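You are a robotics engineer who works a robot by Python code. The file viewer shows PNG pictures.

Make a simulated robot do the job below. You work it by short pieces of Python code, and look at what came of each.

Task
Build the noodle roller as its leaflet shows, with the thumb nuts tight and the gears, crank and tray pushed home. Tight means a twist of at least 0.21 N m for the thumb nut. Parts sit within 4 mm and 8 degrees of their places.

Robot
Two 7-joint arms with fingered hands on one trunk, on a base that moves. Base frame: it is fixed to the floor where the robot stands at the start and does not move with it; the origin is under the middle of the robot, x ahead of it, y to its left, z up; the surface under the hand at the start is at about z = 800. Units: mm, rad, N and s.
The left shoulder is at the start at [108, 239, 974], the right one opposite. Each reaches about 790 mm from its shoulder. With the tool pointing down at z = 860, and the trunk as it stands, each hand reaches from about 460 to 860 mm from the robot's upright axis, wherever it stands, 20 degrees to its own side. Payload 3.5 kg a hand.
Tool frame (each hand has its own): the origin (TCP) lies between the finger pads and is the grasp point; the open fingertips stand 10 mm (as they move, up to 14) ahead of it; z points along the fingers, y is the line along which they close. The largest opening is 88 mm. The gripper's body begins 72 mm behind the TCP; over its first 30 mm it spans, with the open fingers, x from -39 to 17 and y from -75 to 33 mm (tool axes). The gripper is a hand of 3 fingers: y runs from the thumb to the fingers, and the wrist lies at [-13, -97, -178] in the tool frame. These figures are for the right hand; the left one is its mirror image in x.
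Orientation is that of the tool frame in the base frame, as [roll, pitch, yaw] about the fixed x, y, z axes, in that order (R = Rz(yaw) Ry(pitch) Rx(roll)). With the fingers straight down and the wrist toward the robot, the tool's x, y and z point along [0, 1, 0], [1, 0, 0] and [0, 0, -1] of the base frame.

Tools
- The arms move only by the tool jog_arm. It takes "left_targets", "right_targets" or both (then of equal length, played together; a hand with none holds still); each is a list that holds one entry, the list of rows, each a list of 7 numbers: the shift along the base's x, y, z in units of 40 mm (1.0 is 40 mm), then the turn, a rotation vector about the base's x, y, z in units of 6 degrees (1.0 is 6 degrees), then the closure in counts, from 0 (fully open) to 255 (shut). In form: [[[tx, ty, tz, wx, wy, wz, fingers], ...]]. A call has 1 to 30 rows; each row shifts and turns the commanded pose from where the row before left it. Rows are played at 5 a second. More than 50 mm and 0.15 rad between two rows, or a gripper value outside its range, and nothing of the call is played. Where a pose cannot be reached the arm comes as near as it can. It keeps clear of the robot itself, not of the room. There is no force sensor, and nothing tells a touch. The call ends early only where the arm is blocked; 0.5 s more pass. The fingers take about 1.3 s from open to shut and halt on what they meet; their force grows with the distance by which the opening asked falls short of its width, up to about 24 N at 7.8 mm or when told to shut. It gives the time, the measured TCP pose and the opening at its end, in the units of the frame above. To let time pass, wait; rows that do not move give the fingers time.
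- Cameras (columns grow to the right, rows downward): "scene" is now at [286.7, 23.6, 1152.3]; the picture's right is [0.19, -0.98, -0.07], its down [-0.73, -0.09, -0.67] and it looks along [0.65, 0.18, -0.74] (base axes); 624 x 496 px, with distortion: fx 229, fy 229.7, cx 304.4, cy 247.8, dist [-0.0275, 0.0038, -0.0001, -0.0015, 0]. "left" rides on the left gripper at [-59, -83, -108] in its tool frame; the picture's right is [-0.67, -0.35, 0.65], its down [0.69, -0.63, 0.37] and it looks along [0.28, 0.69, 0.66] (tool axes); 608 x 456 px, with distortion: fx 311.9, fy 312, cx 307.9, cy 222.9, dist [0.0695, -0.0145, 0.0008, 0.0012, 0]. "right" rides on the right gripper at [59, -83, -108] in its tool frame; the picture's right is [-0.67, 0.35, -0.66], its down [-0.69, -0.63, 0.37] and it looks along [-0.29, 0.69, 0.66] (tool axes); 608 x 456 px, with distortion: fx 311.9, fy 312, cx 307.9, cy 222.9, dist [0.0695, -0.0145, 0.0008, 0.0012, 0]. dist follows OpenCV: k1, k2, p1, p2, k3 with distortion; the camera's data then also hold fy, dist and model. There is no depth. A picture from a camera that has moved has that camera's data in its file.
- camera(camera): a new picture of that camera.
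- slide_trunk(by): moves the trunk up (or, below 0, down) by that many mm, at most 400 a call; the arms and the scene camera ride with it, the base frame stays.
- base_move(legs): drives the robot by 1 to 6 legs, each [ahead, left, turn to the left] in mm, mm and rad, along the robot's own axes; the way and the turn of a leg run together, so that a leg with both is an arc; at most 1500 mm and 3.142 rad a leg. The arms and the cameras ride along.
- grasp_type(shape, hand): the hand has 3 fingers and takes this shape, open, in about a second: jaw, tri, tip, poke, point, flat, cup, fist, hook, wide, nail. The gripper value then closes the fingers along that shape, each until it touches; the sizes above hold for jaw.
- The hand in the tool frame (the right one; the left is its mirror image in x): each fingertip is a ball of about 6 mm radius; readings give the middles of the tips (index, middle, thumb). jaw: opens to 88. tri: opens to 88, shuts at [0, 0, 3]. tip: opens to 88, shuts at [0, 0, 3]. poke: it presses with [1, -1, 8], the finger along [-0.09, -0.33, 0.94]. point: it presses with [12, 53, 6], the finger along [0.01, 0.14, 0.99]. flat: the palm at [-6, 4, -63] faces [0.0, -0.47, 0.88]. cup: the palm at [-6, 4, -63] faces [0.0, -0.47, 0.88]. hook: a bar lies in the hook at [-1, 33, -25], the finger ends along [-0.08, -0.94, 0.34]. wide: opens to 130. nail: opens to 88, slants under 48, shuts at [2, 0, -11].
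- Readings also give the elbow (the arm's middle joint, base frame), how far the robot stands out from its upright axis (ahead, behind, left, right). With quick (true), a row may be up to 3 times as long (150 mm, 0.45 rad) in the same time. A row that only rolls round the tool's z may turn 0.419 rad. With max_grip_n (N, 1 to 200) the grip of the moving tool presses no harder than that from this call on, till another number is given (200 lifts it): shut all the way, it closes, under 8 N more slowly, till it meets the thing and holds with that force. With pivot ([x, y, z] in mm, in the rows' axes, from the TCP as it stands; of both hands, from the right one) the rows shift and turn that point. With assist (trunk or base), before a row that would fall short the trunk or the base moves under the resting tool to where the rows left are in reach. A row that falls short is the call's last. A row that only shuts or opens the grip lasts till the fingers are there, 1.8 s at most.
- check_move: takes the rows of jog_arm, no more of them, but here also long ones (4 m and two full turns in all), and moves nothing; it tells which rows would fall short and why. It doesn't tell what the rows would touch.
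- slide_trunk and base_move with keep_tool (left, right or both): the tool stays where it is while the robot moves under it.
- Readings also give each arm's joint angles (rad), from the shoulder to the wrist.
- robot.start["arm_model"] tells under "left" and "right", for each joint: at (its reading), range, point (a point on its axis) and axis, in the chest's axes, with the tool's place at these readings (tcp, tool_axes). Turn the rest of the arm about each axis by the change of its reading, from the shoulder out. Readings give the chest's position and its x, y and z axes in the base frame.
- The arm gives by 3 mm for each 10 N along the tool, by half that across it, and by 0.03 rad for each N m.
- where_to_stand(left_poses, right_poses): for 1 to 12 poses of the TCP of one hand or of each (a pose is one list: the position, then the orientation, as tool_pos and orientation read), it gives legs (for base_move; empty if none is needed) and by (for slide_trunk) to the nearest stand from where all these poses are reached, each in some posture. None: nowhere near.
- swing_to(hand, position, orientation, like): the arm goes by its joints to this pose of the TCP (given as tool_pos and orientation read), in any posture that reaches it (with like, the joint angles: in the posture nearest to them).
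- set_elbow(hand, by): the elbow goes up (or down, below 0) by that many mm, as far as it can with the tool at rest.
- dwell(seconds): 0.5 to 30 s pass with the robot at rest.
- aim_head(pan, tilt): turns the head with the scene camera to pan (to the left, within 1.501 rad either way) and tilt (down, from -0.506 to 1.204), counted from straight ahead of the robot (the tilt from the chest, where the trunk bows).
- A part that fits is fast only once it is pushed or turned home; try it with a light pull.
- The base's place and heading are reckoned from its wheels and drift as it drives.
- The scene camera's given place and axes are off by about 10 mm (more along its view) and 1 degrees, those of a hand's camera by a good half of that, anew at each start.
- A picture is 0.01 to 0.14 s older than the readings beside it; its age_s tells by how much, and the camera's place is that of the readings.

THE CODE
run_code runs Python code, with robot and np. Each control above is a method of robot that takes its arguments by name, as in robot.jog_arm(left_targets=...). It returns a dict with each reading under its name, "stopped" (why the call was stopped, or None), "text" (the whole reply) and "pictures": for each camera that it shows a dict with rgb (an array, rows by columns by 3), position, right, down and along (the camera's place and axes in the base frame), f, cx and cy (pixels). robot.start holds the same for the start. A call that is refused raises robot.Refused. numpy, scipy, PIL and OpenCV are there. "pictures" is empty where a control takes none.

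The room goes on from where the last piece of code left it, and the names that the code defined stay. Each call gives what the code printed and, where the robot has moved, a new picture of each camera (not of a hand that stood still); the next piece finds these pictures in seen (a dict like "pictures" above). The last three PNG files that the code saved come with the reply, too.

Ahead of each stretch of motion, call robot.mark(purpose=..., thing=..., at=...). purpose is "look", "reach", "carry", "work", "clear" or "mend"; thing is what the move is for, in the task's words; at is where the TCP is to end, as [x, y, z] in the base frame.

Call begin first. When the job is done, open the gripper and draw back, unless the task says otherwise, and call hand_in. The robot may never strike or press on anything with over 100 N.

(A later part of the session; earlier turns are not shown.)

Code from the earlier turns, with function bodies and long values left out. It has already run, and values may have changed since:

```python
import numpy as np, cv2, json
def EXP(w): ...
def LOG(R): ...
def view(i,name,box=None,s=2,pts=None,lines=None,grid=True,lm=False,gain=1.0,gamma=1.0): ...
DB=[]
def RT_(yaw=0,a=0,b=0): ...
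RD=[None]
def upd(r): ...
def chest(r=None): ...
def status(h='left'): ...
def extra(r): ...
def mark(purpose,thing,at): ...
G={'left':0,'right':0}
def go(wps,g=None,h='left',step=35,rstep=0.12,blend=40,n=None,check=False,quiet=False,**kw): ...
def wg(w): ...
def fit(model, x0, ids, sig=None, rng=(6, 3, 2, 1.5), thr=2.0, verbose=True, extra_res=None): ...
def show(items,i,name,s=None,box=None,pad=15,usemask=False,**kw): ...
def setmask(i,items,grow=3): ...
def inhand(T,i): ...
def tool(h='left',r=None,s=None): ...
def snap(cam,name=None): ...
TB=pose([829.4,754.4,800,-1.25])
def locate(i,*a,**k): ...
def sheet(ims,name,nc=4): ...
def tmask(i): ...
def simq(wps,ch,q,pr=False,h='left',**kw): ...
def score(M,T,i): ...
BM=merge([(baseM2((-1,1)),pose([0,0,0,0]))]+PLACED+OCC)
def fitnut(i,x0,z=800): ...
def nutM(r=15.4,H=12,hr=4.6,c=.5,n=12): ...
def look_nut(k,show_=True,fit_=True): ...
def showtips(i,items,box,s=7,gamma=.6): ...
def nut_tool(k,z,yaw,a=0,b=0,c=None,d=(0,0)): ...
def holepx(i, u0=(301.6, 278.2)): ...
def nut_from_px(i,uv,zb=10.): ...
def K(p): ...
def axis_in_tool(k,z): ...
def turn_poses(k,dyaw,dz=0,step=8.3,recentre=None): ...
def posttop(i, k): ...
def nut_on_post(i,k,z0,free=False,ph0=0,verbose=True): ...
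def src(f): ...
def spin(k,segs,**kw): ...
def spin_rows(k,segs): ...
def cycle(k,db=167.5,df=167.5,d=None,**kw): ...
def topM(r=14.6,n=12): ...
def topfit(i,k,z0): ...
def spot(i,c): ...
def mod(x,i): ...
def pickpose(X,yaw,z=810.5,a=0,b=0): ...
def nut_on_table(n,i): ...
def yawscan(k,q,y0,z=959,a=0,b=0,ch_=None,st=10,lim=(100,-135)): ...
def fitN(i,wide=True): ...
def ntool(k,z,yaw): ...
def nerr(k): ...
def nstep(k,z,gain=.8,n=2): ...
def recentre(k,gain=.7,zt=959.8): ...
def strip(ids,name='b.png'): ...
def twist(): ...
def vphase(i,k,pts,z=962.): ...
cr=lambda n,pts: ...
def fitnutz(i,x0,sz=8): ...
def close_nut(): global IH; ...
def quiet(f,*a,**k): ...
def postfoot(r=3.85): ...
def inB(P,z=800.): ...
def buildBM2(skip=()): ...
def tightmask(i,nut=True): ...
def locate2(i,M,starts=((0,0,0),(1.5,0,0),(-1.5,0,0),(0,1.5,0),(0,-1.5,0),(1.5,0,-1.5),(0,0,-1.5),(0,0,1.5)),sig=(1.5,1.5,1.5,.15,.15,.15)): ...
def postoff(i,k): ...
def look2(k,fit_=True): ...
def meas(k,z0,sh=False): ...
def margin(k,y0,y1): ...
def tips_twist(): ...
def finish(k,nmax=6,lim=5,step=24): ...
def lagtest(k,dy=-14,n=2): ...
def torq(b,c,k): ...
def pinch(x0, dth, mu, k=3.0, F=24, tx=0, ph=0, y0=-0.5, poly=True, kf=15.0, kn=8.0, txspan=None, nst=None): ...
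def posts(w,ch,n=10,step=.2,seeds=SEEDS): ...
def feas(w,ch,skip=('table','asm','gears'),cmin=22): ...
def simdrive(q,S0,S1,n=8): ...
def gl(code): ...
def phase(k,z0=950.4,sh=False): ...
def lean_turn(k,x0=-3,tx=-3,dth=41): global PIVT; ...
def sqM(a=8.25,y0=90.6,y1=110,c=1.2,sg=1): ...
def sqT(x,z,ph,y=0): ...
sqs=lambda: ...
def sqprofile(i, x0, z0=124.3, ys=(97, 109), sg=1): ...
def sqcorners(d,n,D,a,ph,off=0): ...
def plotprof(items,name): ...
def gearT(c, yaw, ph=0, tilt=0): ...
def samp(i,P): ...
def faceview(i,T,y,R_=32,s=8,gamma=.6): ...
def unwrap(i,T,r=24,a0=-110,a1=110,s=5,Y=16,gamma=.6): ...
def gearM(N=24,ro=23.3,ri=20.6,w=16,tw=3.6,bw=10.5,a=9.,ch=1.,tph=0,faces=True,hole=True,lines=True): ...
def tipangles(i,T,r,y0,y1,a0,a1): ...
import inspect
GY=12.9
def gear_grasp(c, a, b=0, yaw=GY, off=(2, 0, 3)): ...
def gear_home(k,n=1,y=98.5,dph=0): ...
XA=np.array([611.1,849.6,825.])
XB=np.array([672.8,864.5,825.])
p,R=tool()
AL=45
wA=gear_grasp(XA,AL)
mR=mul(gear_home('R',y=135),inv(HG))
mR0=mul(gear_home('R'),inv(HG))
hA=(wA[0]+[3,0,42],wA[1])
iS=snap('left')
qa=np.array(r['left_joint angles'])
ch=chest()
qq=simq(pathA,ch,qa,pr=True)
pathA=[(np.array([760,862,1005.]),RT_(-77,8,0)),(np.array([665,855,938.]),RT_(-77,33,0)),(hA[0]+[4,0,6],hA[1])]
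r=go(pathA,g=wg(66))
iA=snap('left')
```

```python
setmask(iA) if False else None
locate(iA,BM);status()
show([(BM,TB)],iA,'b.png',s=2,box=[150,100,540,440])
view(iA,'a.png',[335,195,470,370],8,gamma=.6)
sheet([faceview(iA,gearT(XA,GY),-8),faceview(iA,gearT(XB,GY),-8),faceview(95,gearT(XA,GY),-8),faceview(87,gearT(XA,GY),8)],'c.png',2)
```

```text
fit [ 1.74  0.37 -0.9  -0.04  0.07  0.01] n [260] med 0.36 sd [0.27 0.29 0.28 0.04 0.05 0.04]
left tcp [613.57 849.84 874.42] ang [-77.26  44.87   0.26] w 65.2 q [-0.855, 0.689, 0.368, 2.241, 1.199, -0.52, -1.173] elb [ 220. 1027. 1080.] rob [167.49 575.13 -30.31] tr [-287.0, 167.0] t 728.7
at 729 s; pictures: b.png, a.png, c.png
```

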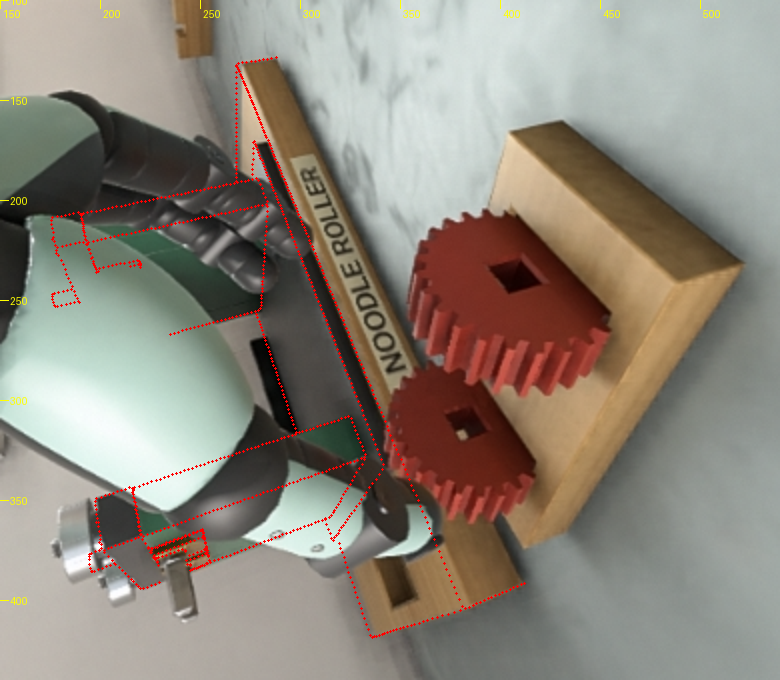

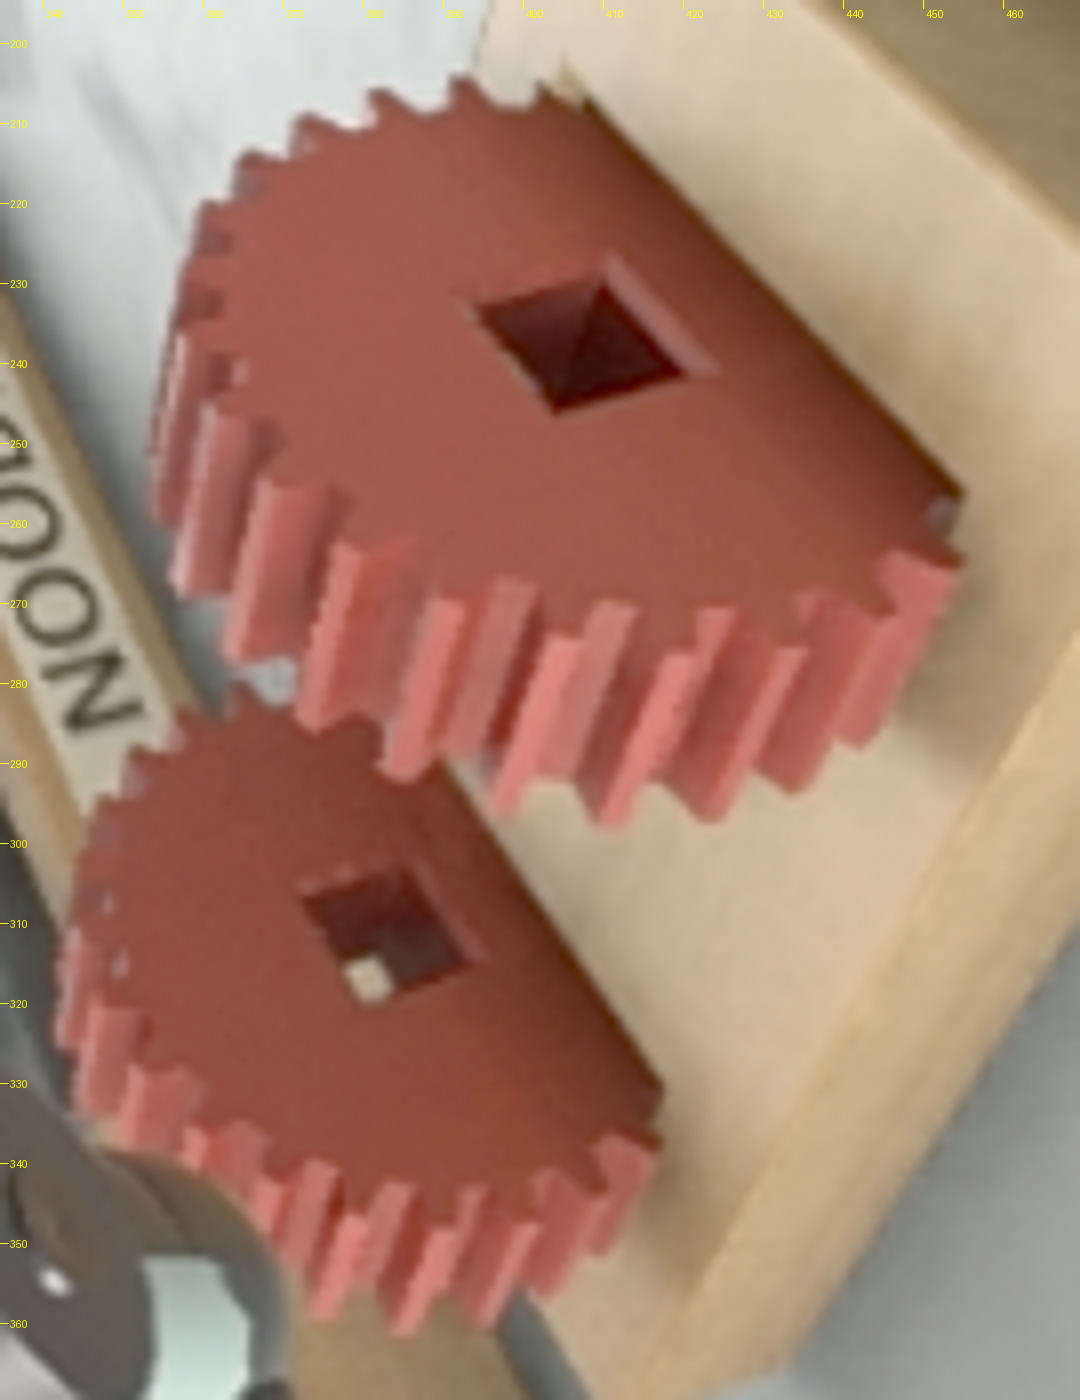

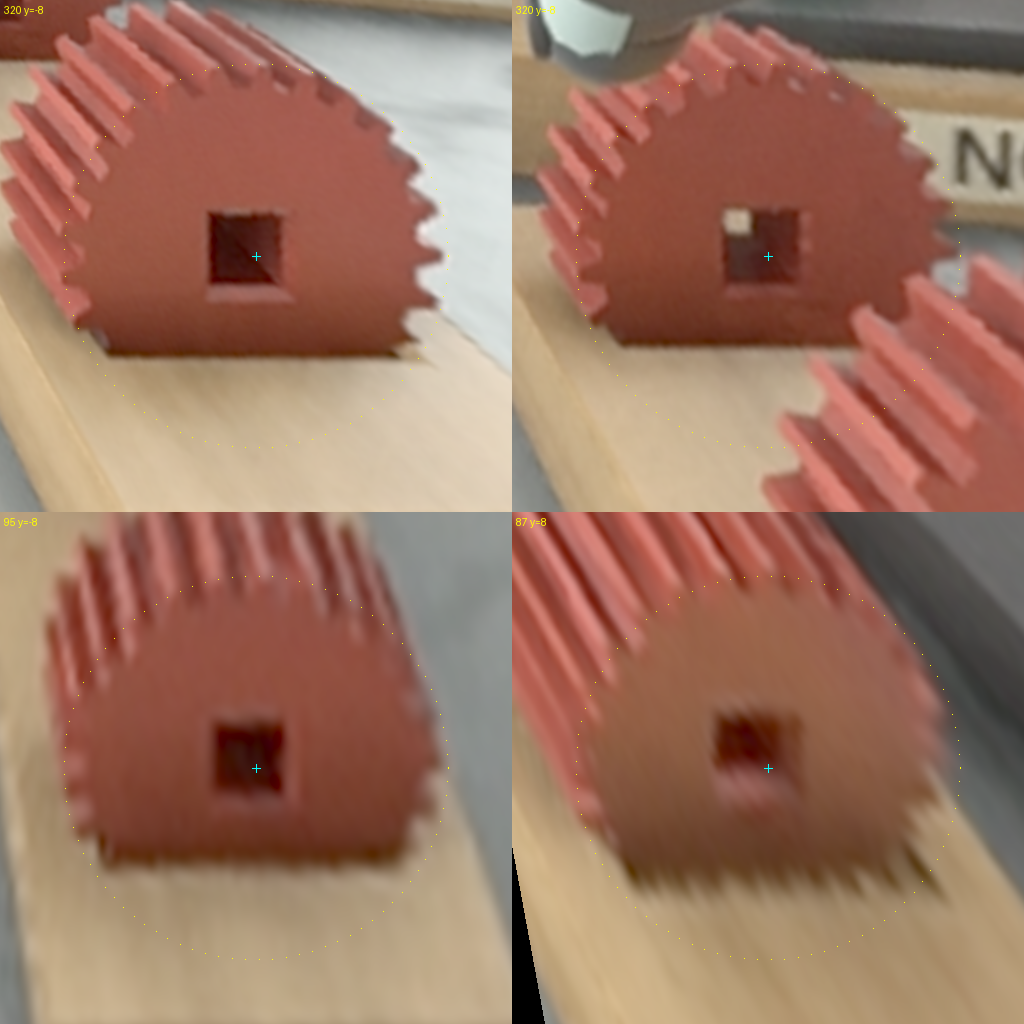

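```python
def gearM2(ro=23.6,ri=20.3,tw=3.,bw=9.5,w=16,a=8.9,ch_=1.1,zmin=None,roots=True):
    N=25;E=[];P=lambda r,t,y:[r*np.sin(np.radians(t)),y,r*np.cos(np.radians(t))]
    for n in range(N):
        t=90+n*360/N
        if zmin is not None and ro*np.cos(np.radians(t))<zmin: continue
        for s in(-1,1): E.append(np.array([P(ro,t+s*tw/2,-w/2),P(ro,t+s*tw/2,w/2)]))
        pr=[(ri,t-bw/2),(ro,t-tw/2),(ro,t+tw/2),(ri,t+bw/2),(ri,t+14.4-bw/2)]
        for y in(-w/2,w/2):
            for (r1,t1),(r2,t2) in zip(pr[:-1],pr[1:]): E.append(np.array([P(r1,t1,y),P(r2,t2,y)]))
    for y,h in((-w/2,a/2+ch_),(w/2,a/2+ch_),(-w/2+ch_,a/2),(w/2-ch_,a/2)):
        cs=[(h,h),(-h,h),(-h,-h),(h,-h)]
        for n in range(4): E.append(np.array([[cs[n][0],y,cs[n][1]],[cs[(n+1)%4][0],y,cs[(n+1)%4][1]]]))
    return dict(E=E,cyl=[],box=[],occ=[([0,-w/2+ch_+.3,0],[0,w/2-ch_-.3,0],ri+1.0)])
M_=gearM2(zmin=-9)
show([(M_,gearT(XA+[0,.7,.7],GY))],iA,'a.png',s=7,box=[345,195,465,305])
import dis
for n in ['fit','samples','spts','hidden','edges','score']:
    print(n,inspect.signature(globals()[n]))
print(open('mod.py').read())
```

```text
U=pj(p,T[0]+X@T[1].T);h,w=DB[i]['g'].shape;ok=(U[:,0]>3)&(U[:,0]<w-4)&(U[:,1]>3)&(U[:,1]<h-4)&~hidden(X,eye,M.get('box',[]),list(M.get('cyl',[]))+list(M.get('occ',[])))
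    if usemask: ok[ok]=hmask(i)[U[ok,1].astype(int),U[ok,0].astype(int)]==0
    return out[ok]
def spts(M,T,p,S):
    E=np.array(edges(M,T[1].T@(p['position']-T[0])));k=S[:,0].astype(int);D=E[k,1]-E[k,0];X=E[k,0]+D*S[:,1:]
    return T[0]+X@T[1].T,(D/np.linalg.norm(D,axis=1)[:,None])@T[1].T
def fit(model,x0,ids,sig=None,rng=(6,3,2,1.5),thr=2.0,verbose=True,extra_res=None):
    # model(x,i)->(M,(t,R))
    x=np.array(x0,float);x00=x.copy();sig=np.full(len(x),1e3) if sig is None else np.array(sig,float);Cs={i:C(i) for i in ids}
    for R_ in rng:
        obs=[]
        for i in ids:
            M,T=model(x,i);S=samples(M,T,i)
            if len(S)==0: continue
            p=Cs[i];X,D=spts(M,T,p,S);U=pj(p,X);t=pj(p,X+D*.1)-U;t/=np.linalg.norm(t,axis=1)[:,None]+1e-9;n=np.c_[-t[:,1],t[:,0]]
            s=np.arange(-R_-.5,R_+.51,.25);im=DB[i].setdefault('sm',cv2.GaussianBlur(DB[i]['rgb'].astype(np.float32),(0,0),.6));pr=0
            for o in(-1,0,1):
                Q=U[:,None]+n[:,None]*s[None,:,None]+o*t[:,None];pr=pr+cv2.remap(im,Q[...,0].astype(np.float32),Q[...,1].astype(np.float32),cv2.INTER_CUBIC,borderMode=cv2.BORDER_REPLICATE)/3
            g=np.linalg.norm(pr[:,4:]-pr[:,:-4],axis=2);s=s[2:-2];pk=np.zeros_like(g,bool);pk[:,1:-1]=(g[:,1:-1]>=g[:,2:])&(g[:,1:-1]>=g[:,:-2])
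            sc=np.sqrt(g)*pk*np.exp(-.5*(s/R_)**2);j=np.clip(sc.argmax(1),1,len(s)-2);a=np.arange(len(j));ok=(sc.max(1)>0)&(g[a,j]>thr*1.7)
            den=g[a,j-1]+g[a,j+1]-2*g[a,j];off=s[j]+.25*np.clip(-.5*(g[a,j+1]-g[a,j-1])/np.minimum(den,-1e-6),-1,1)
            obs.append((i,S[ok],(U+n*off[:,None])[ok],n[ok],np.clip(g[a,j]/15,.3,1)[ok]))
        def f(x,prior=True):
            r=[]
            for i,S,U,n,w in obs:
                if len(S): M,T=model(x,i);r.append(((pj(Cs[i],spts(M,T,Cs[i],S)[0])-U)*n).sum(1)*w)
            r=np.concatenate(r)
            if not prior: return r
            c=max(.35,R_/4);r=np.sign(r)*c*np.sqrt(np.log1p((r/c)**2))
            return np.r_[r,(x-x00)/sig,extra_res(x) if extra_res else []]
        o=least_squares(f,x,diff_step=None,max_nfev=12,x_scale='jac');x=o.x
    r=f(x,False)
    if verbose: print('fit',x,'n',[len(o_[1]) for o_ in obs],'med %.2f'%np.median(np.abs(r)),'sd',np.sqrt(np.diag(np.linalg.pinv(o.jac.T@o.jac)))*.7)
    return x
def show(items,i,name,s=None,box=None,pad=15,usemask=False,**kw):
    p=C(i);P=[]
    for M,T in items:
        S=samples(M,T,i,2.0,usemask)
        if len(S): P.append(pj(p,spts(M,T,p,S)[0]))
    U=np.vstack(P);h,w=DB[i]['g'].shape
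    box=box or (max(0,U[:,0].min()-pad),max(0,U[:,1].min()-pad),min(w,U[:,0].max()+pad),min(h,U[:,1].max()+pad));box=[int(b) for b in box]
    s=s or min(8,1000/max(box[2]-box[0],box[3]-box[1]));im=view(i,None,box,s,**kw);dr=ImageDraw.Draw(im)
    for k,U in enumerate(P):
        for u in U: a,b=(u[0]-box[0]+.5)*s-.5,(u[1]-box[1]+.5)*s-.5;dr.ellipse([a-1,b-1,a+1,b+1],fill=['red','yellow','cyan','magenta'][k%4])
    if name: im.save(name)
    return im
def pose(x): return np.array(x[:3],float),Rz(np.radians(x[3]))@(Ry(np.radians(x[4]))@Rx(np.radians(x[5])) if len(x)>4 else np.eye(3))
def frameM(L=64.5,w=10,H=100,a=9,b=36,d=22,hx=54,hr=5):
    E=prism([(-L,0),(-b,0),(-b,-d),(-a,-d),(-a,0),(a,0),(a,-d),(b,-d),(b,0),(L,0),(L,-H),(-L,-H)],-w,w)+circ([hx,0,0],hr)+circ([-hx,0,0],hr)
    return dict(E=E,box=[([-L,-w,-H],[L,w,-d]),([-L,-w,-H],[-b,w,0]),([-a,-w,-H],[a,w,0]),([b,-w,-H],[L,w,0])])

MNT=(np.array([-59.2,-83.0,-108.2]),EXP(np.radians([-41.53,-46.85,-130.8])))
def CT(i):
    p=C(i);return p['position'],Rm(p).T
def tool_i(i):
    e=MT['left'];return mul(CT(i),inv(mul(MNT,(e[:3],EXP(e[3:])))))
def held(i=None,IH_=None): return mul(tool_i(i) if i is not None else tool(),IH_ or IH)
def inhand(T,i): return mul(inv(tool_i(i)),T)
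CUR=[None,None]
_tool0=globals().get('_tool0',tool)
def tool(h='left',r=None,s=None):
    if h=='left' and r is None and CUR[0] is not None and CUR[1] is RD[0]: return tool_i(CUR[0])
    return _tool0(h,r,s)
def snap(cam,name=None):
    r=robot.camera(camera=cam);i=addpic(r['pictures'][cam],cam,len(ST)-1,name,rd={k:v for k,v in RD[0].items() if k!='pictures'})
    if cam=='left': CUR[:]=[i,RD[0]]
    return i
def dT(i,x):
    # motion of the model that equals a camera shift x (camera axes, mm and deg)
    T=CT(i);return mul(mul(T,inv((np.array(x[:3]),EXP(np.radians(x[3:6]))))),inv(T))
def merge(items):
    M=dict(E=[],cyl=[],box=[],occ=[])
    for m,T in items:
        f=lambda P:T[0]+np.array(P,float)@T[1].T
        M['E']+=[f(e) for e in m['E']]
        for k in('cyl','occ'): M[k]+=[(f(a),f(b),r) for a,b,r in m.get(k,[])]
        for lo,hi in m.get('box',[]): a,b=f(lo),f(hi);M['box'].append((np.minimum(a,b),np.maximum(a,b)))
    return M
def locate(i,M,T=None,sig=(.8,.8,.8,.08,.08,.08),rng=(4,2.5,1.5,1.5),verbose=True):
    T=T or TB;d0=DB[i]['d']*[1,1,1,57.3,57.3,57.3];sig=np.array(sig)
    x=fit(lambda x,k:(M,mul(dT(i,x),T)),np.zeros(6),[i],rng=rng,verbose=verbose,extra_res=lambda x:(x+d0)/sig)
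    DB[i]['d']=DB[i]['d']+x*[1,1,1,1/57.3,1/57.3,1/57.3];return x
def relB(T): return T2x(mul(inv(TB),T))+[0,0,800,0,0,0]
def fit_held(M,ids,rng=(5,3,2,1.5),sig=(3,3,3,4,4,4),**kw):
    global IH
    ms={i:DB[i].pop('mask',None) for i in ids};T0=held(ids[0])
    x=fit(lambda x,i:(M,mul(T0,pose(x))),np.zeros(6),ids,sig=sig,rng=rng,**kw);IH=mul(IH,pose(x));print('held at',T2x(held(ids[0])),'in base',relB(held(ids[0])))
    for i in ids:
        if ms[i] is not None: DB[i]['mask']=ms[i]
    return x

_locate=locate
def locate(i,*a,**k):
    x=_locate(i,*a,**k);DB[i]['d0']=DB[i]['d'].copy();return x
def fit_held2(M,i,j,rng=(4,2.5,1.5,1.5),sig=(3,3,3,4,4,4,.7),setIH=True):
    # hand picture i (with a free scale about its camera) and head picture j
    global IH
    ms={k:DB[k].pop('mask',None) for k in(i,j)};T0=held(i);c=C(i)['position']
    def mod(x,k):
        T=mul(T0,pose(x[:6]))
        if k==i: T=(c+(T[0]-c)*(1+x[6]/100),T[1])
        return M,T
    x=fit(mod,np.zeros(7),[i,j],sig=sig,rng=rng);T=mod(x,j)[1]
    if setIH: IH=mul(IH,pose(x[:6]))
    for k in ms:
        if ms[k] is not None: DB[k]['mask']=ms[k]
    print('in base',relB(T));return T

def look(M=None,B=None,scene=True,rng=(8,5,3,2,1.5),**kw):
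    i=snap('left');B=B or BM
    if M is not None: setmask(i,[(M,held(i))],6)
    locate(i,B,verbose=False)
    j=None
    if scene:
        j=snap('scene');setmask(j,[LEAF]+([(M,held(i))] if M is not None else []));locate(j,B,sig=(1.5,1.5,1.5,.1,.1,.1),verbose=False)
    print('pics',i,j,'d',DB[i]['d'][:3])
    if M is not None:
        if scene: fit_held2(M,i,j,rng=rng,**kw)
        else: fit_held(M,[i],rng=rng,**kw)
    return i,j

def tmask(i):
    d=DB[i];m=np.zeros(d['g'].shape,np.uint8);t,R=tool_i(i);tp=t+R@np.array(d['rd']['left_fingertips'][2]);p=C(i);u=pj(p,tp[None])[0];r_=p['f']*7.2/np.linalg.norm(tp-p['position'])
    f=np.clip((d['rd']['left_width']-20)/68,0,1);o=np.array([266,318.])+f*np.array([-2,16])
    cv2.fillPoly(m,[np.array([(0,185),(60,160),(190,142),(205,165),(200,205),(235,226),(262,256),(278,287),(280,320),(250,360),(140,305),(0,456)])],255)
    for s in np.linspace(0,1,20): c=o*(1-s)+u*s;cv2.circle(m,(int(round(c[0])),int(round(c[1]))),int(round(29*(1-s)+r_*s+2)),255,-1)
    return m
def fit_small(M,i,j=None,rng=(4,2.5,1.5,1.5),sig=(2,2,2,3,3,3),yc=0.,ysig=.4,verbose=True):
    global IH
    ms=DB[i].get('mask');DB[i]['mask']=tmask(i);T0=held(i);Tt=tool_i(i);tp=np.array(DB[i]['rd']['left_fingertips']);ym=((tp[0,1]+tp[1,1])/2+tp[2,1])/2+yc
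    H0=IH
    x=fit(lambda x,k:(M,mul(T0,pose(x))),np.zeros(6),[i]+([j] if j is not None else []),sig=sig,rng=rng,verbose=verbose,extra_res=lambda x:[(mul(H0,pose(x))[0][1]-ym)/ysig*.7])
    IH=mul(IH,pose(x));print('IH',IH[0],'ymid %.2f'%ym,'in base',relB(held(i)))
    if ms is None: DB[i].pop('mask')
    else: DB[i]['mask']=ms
at 729 s; pictures: a.png
```

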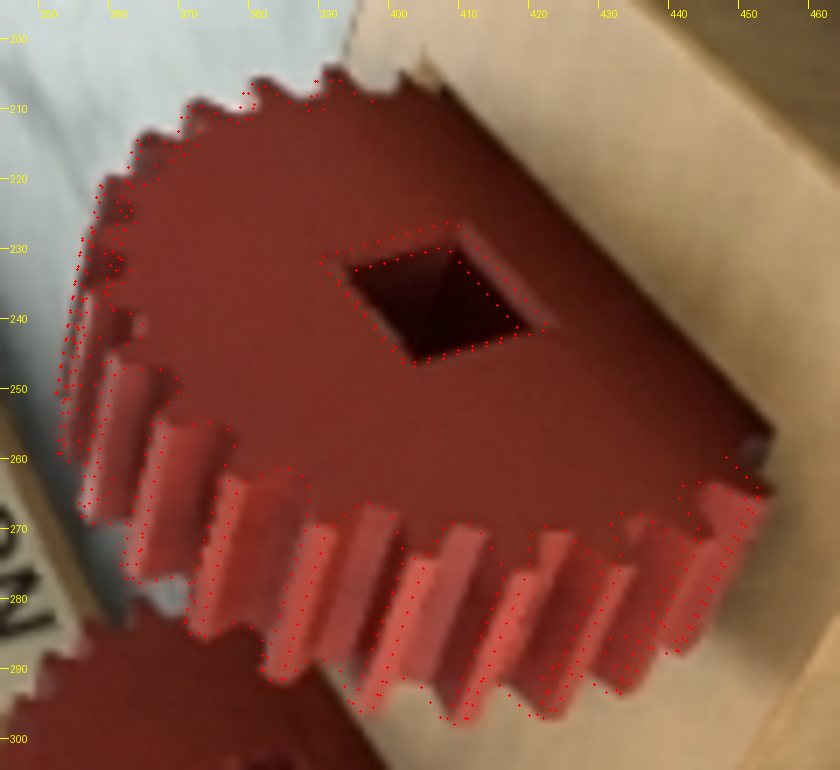

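```python
def modG(x,i):
    M=gearM2(ro=x[5],ri=x[6],tw=x[7],bw=x[8],w=x[9],a=x[10],ch_=x[11],zmin=-9)
    T=gearT(x[:3],x[3],x[4])
    return M,T
x0=[611.1,850.3,825.7,GY,0,23.6,20.3,3,9.5,16,8.9,1.1]
xg=fit(modG,x0,[iA,87,95],sig=[2,2,2,2,3,.7,.7,1.5,1.5,.5,.4,.4],rng=(2,1.5,1.2,1.0))
xg1=fit(modG,xg,[iA],sig=[.5,.5,.5,2,3,.7,.7,1.5,1.5,.5,.4,.4],rng=(1.5,1.2,1.0))
show([modG(xg1,0)],iA,'a.png',s=7,box=[345,195,465,305],gamma=.7)
sheet([show([modG(xg,0)],k,None,s=5,gamma=.7) for k in (87,95,150)],'b.png',3)
```

```text
fit [610.7  850.19 825.24  12.77   0.02  23.91  20.96   4.23   8.92  15.96   9.02   1.07] n [326, 322, 195] med 0.23 sd [0.05 0.05 0.06 0.17 0.12 0.04 0.1  0.16 0.57 0.09 0.14 0.09]
fit [610.73 850.3  825.23  12.86   0.07  23.9   20.97   3.96   8.51  16.07   9.07   1.01] n [329] med 0.14 sd [0.27 0.13 0.18 0.23 0.15 0.06 0.12 0.18 0.6  0.14 0.15 0.1 ]
at 729 s; pictures: a.png
```

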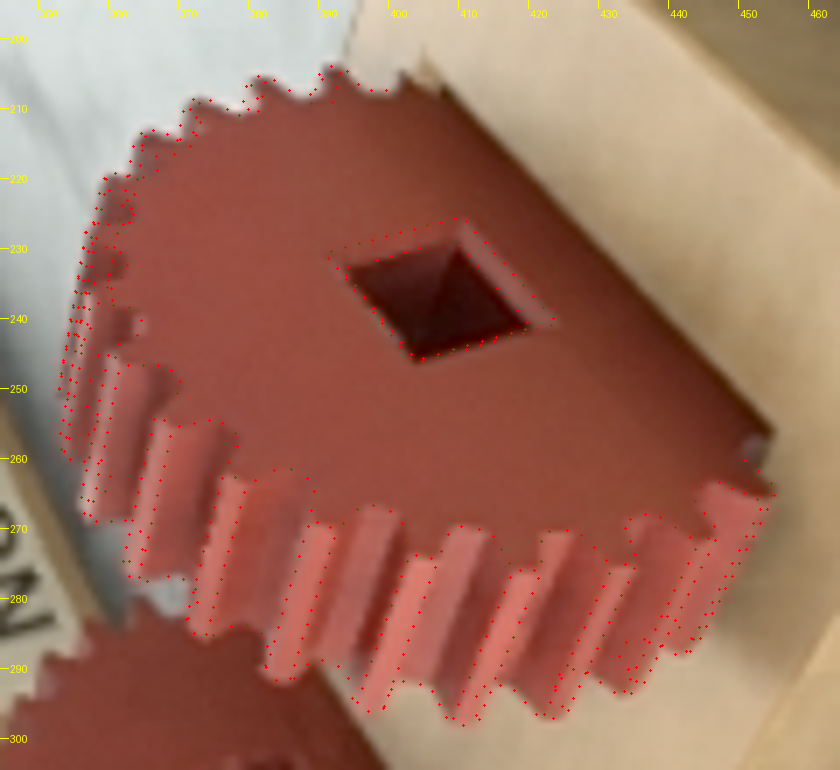

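```python
GMg=gearM2(ro=23.9,ri=20.9,tw=4.,bw=8.7,w=16,a=9.05,ch_=1.0);GMr=gearM2(ro=23.9,ri=20.9,tw=4.,bw=8.7,w=16,a=9.05,ch_=1.0,zmin=-9)
XA=xg1[:3].copy();GY=12.85
xb=fit(lambda x,i:(GMr,gearT(x[:3],x[3],x[4])),[672.6,864.7,825.3,GY,0],[iA,87,251],sig=[2,2,1,1,3],rng=(2,1.5,1.2,1.0));XB=xb[:3].copy()
seenw={}
for k in range(len(DB)):
    rd=DB[k].get('rd')
    if rd and 'left_fingertips' in rd and rd.get('left_shape')=='jaw':
        w_=round(rd['left_width'])
        if w_ not in seenw: seenw[w_]=np.array(rd['left_fingertips']).round(1).tolist()
for w_ in sorted(seenw): print(w_,seenw[w_])
print(RD[0]['left_shape'],RD[0]['left_fingertips'])
```

```text
fit [672.19 864.38 825.74  12.02   0.  ] n [166, 254, 289] med 0.25 sd [0.07 0.05 0.05 0.2  0.15]
10 [[-5.5, 11.6, 4.1], [9.8, 12.9, 4.4], [5.2, -14.0, 2.0]]
11 [[-4.8, 12.1, 4.0], [8.9, 12.1, 3.1], [-0.5, -13.7, 2.2]]
13 [[-3.7, 12.0, 4.2], [9.8, 12.9, 2.3], [0.4, -14.9, 2.3]]
14 [[-3.7, 12.0, 4.2], [9.2, 13.3, 3.3], [0.4, -14.9, 2.3]]
15 [[-5.4, 11.1, 2.5], [8.6, 11.7, 2.9], [0.0, -16.2, 2.4]]
16 [[-5.4, 11.1, 2.5], [8.6, 11.7, 2.9], [0.0, -16.2, 2.4]]
17 [[-5.7, 12.1, 2.7], [8.6, 11.7, 2.9], [-0.2, -17.1, 2.0]]
18 [[-4.0, 11.1, 2.7], [9.3, 13.6, 2.4], [0.5, -10.5, 1.5]]
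19 [[-5.6, 15.6, 2.7], [7.8, 13.7, 3.8], [-1.4, -21.1, 3.1]]
20 [[-4.6, 16.6, 3.4], [9.4, 16.5, 3.1], [-0.7, -18.0, 3.1]]
21 [[-5.5, 15.8, 3.2], [9.8, 15.9, 3.5], [-0.3, -19.1, 3.3]]
22 [[-4.7, 15.8, 2.4], [10.1, 15.7, 2.7], [-0.2, -20.3, 3.6]]
23 [[-5.1, 15.6, 3.4], [8.9, 16.1, 3.1], [-0.4, -18.9, 1.9]]
24 [[-5.1, 17.9, 3.1], [10.1, 20.8, 2.0], [-0.3, -16.8, 2.6]]
29 [[-6.3, 21.7, 3.8], [9.3, 22.2, 2.1], [-1.0, -24.8, 1.7]]
30 [[-6.1, 21.2, 2.4], [8.9, 22.1, 3.3], [-0.3, -24.7, 3.2]]
31 [[-6.1, 21.2, 2.4], [9.3, 22.0, 2.4], [-0.3, -24.7, 3.2]]
33 [[-5.9, 22.4, 3.2], [8.8, 22.3, 3.1], [-0.3, -24.8, 3.6]]
34 [[-4.5, 23.0, 3.2], [9.0, 23.3, 3.4], [0.3, -23.9, 3.2]]
35 [[-5.1, 24.3, 3.4], [8.6, 24.1, 2.9], [0.6, -24.7, 2.4]]
38 [[-4.6, 26.1, 4.8], [8.6, 25.9, 3.9], [-0.2, -26.4, 2.1]]
39 [[-5.3, 25.8, 2.8], [8.4, 25.7, 2.9], [-0.2, -27.3, 2.7]]
41 [[-4.9, 25.7, 5.1], [8.4, 27.2, 2.9], [0.2, -28.1, 3.4]]
42 [[-4.7, 27.3, 4.1], [10.3, 27.0, 3.7], [0.5, -28.1, 2.6]]
43 [[-6.0, 28.0, 2.8], [10.6, 27.6, 3.0], [-0.4, -29.0, 3.0]]
44 [[-5.6, 27.2, 3.3], [9.0, 28.3, 3.4], [0.5, -28.5, 2.0]]
45 [[-5.5, 29.0, 3.4], [9.3, 28.5, 3.5], [-0.1, -29.3, 1.5]]
46 [[-5.2, 28.6, 3.5], [9.2, 28.9, 3.3], [0.1, -28.9, 3.6]]
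47 [[-5.0, 30.4, 3.1], [9.4, 30.5, 3.6], [0.3, -31.2, 3.1]]
49 [[-5.8, 30.8, 3.0], [9.0, 30.6, 3.0], [0.6, -31.1, 3.6]]
51 [[-5.2, 31.7, 3.2], [9.8, 32.0, 4.7], [-0.1, -32.2, 3.4]]
53 [[-5.1, 32.7, 2.7], [8.9, 31.7, 2.4], [0.1, -32.3, 3.1]]
54 [[-5.3, 32.5, 3.9], [8.6, 32.6, 3.9], [-0.2, -32.0, 3.3]]
55 [[-5.0, 32.5, 2.9], [8.4, 32.0, 3.0], [0.4, -34.3, 3.3]]
57 [[-4.6, 32.5, 3.8], [8.7, 33.5, 3.7], [0.4, -34.3, 3.7]]
60 [[-5.3, 36.1, 2.1], [9.5, 35.1, 3.7], [-0.2, -36.5, 2.6]]
62 [[-5.5, 36.1, 3.9], [9.5, 36.1, 3.1], [-0.1, -37.0, 3.3]]
65 [[-4.7, 37.7, 4.4], [9.6, 36.6, 2.6], [-0.1, -39.6, 3.4]]
70 [[-4.8, 40.8, 4.6], [9.4, 40.8, 2.9], [0.4, -42.5, 3.0]]
88 [[-5.3, 48.9, 2.5], [9.3, 49.8, 2.7], [-0.4, -50.1, 1.2]]
jaw [[-5.1, 37.9, 3.1], [9.7, 39.4, 3.3], [0.6, -38.8, 2.6]]
at 729 s; pictures: none, as the robot has not moved
```

```python
OFF=(1.7,-.3,3)
wA=gear_grasp(XA+[0,0,1.0],AL,yaw=GY,off=OFF)
print(wA[0],tool()[0])
r=go([wA],g=wg(60),step=16)
def look_gear(c,yaw,M=None,ph=0):
    i=snap('left');DB[i]['mask']=np.maximum(tmask(i),0)
    x=fit(lambda x,k:(GMr,gearT(x[:3],x[3],x[4])),np.r_[c,yaw,ph],[i],sig=[2,2,2,1,2],rng=(4,2.5,1.5,1.2))
    H=inhand(gearT(x[:3],x[3],x[4]),i);print('gear in tool',H[0],'axis',H[1][:,1]);return i,x,H
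iA2,xa2,H_=look_gear(XA,GY)
show([(GMr,gearT(xa2[:3],xa2[3],xa2[4]))],iA2,'a.png',s=5,pad=40,gamma=.7)
```

```text
[607.55 849.27 827.15] [613.57 849.84 874.42]
left tcp [607.49 846.72 827.6 ] ang [-77.16  44.92   0.09] w 60.1 q [-0.817, 0.668, 0.246, 2.124, 1.187, -0.396, -1.321] elb [ 224. 1017. 1062.] rob [167.49 575.13 -30.31] tr [-287.0, 167.0] t 730.0  
fit [610.28 849.66 826.36  13.03  -1.19] n [90] med 0.27 sd [0.66 0.32 0.24 0.5  0.35]
gear in tool [ 0.57 -1.32  2.28] axis [ 0.71 -0.    0.71]
at 730 s; pictures: scene, left, a.png
```

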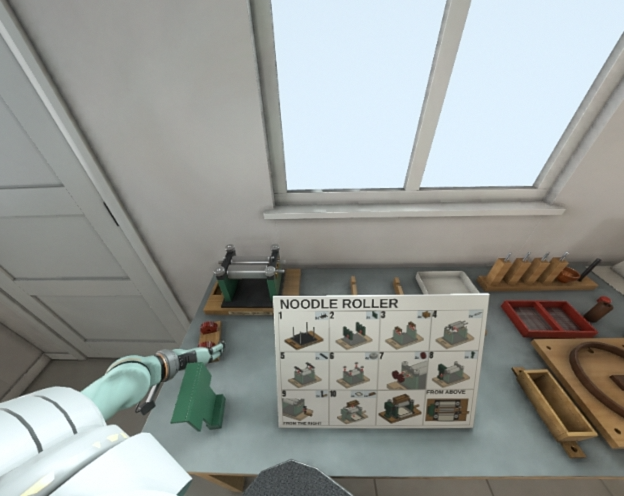

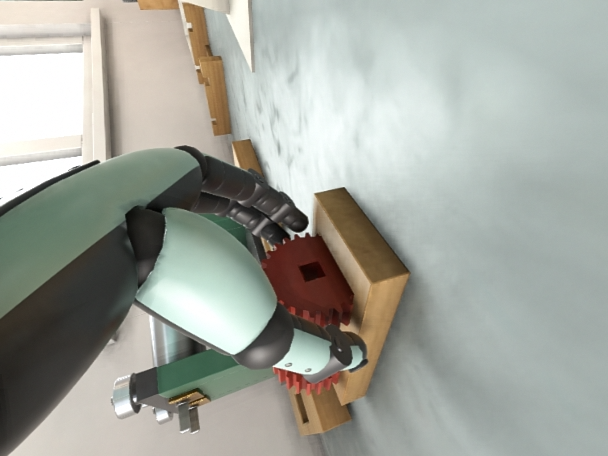

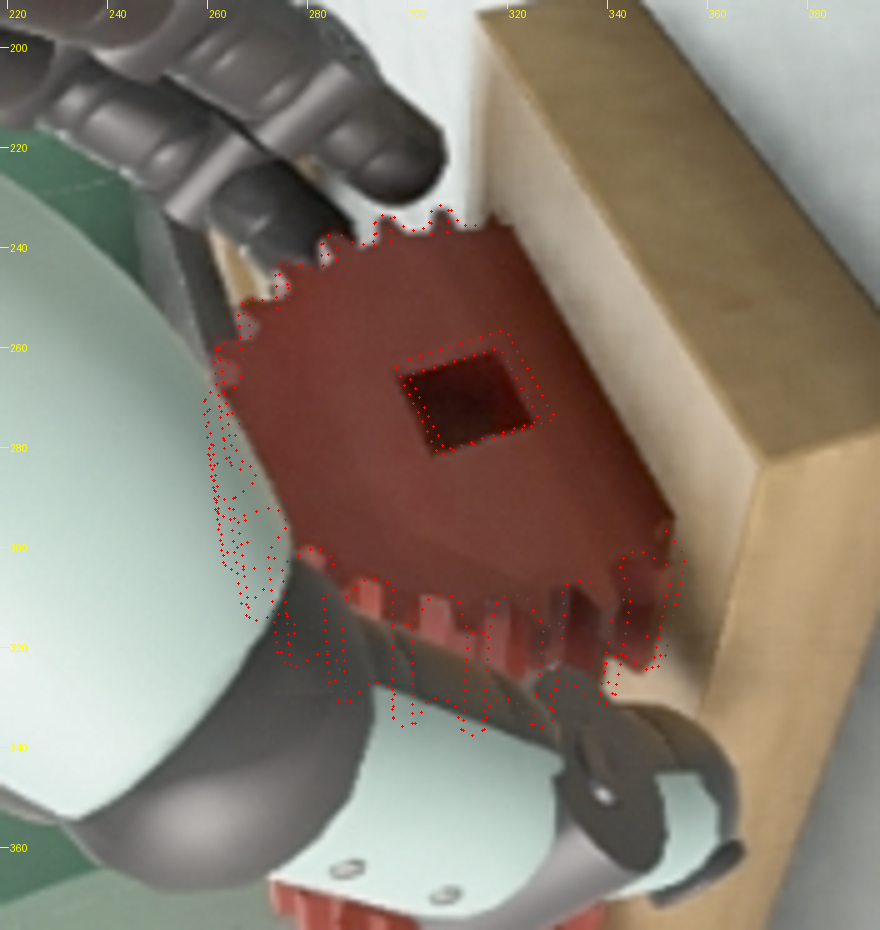

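```python
def polymask(i,*polys):
    m=np.zeros(DB[i]['g'].shape,np.uint8)
    for P in polys: cv2.fillPoly(m,[np.array(P,np.int32)],255)
    DB[i]['mask']=m
THB=[(0,185),(60,160),(190,142),(205,165),(200,205),(235,229),(255,254),(268,272),(278,292),(280,303),(292,314),(320,326),(332,322),(342,330),(368,338),(372,375),(300,395),(140,305),(0,456)]
polymask(iA2,THB)
best_=[]
for d in ((0,0,0),(1,0,0),(-1,0,0),(0,0,.7),(1,0,.7),(0,.7,.5)):
    x=fit(lambda x,k:(GMr,gearT(x[:3],GY,0)),xa2[:3]+d,[iA2],sig=[2,2,2],rng=(2.5,1.5,1.2,1),verbose=False);best_.append((score(GMr,gearT(x,GY,0),iA2),x))
    print(best_[-1],inhand(gearT(x,GY,0),iA2)[0])
x=max(best_,key=lambda a:a[0])[1]
show([(GMr,gearT(x,GY,0))],iA2,'a.png',s=7,pad=15,gamma=.6,usemask=True)
```

```text
(4.978845119476318, array([611.33, 849.17, 826.67])) [ 1.43 -0.61  2.71]
(4.9719157218933105, array([611.43, 849.14, 826.64])) [ 1.48 -0.56  2.8 ]
(4.959630489349365, array([611.25, 849.21, 826.69])) [ 1.39 -0.66  2.65]
(4.9777913093566895, array([611.32, 849.18, 826.67])) [ 1.43 -0.62  2.7 ]
(4.976502418518066, array([611.4 , 849.15, 826.65])) [ 1.46 -0.57  2.77]
(4.979053974151611, array([611.29, 849.19, 826.68])) [ 1.41 -0.64  2.68]
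at 730 s; pictures: a.png
```

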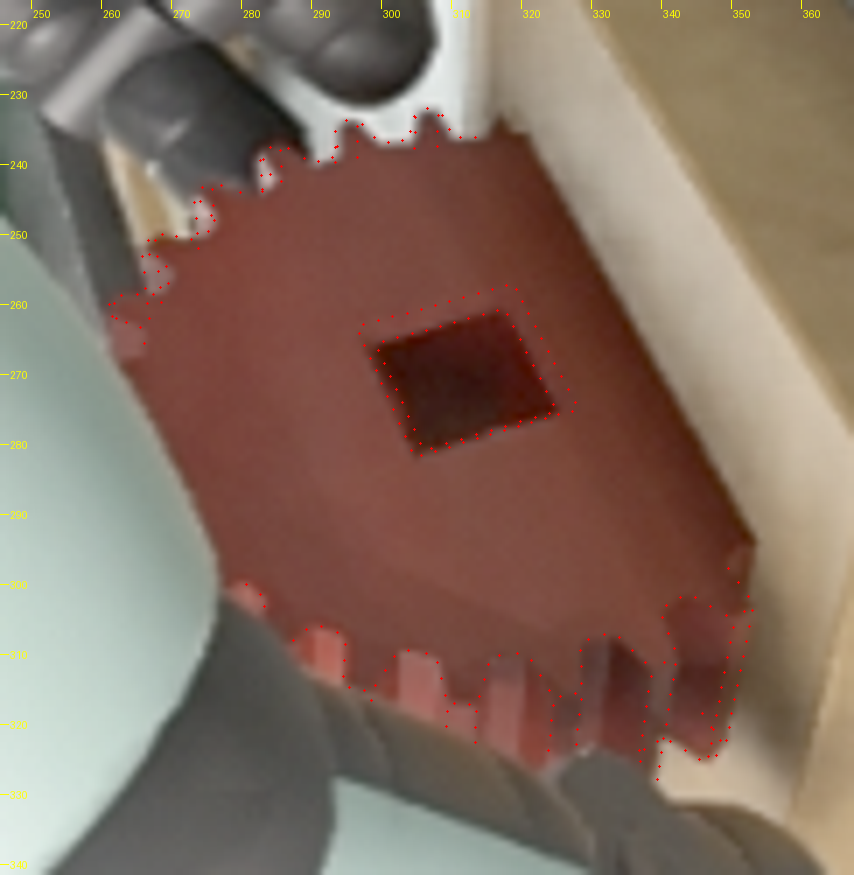

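```python
IH=inhand(gearT(x,GY,0),iA2)
r=upd(robot.jog_arm(left_targets=[[[0,0,0,0,0,0,wg(38)],[0,0,0,0,0,0,wg(38)]]],max_grip_n=10));G['left']=wg(38);status();print(r['left_fingertips'])
iA3=snap('left')
view(iA3,'a.png',[240,190,380,380],6,gamma=.6)
```

```text
left tcp [607.31 846.35 828.  ] ang [-77.11  44.92  -0.03] w 38.8 q [-0.817, 0.668, 0.248, 2.126, 1.189, -0.396, -1.319] elb [ 224. 1017. 1062.] rob [167.49 575.13 -30.31] tr [-287.0, 167.0] t 731.9  
[[-4.8, 25.3, 3.9], [9.3, 25.1, 3.3], [0.5, -26.8, 1.7]]
at 732 s; pictures: scene, left, a.png
```

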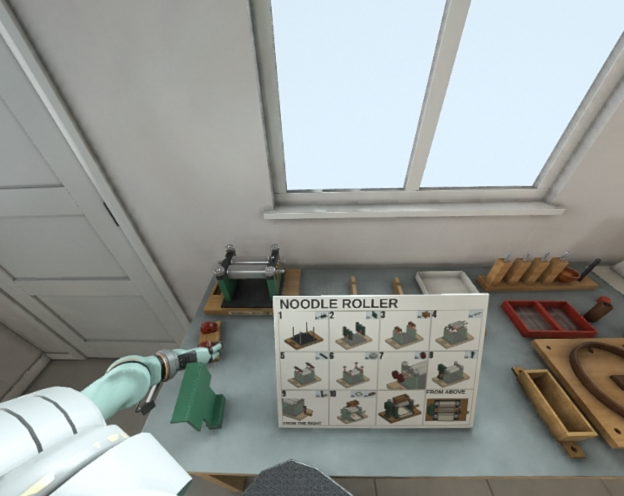

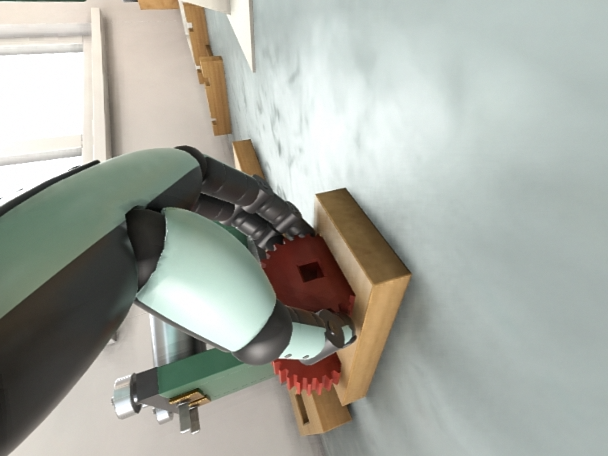

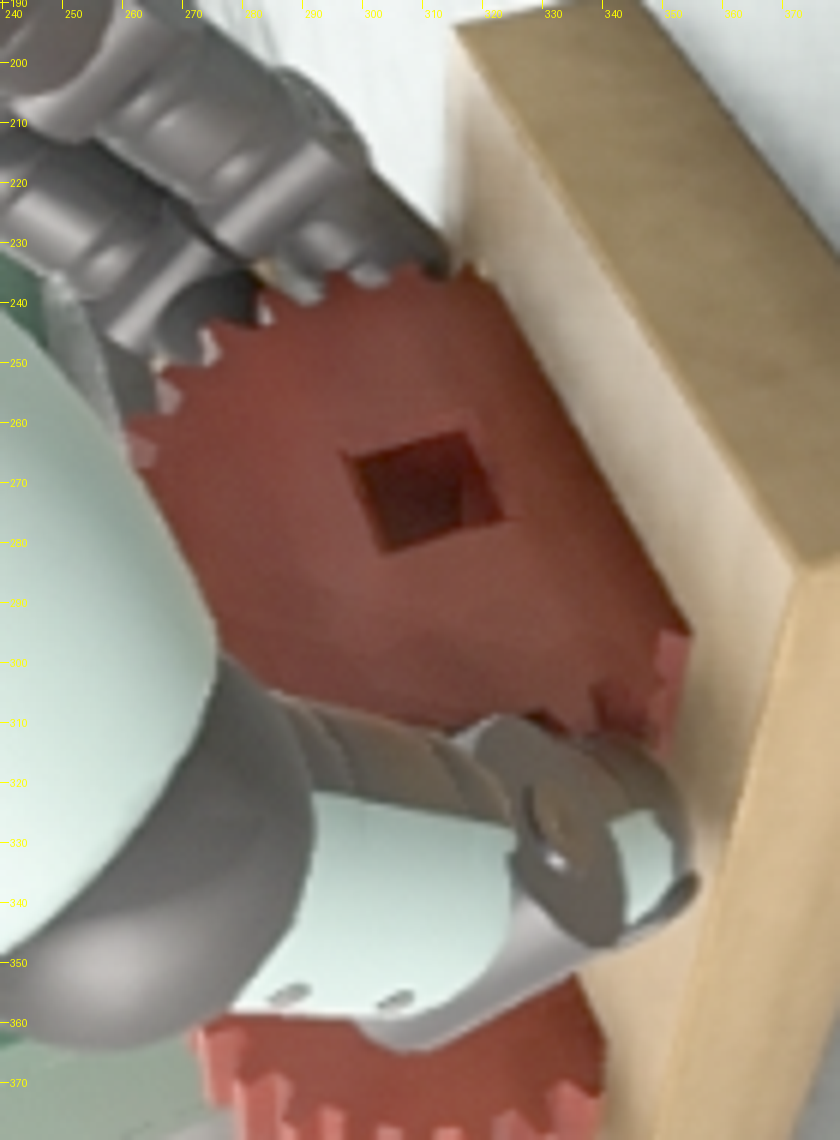

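```python
r=upd(robot.jog_arm(left_targets=[[[0,0,0,0,0,0,wg(30)],[0,0,0,0,0,0,wg(30)]]],max_grip_n=11));G['left']=wg(30);status();print(r['left_fingertips'])
iA4=snap('left')
view(iA4,'a.png',[240,190,380,380],6,gamma=.6)
```

```text
left tcp [607.21 846.37 827.7 ] ang [-77.16  44.92   0.09] w 38.8 q [-0.817, 0.668, 0.246, 2.124, 1.189, -0.396, -1.321] elb [ 224. 1017. 1062.] rob [167.49 575.13 -30.31] tr [-287.0, 167.0] t 732.6  
[[-5.3, 25.2, 2.6], [9.9, 24.4, 2.7], [0.5, -26.8, 1.7]]
at 733 s; pictures: scene, a.png
```

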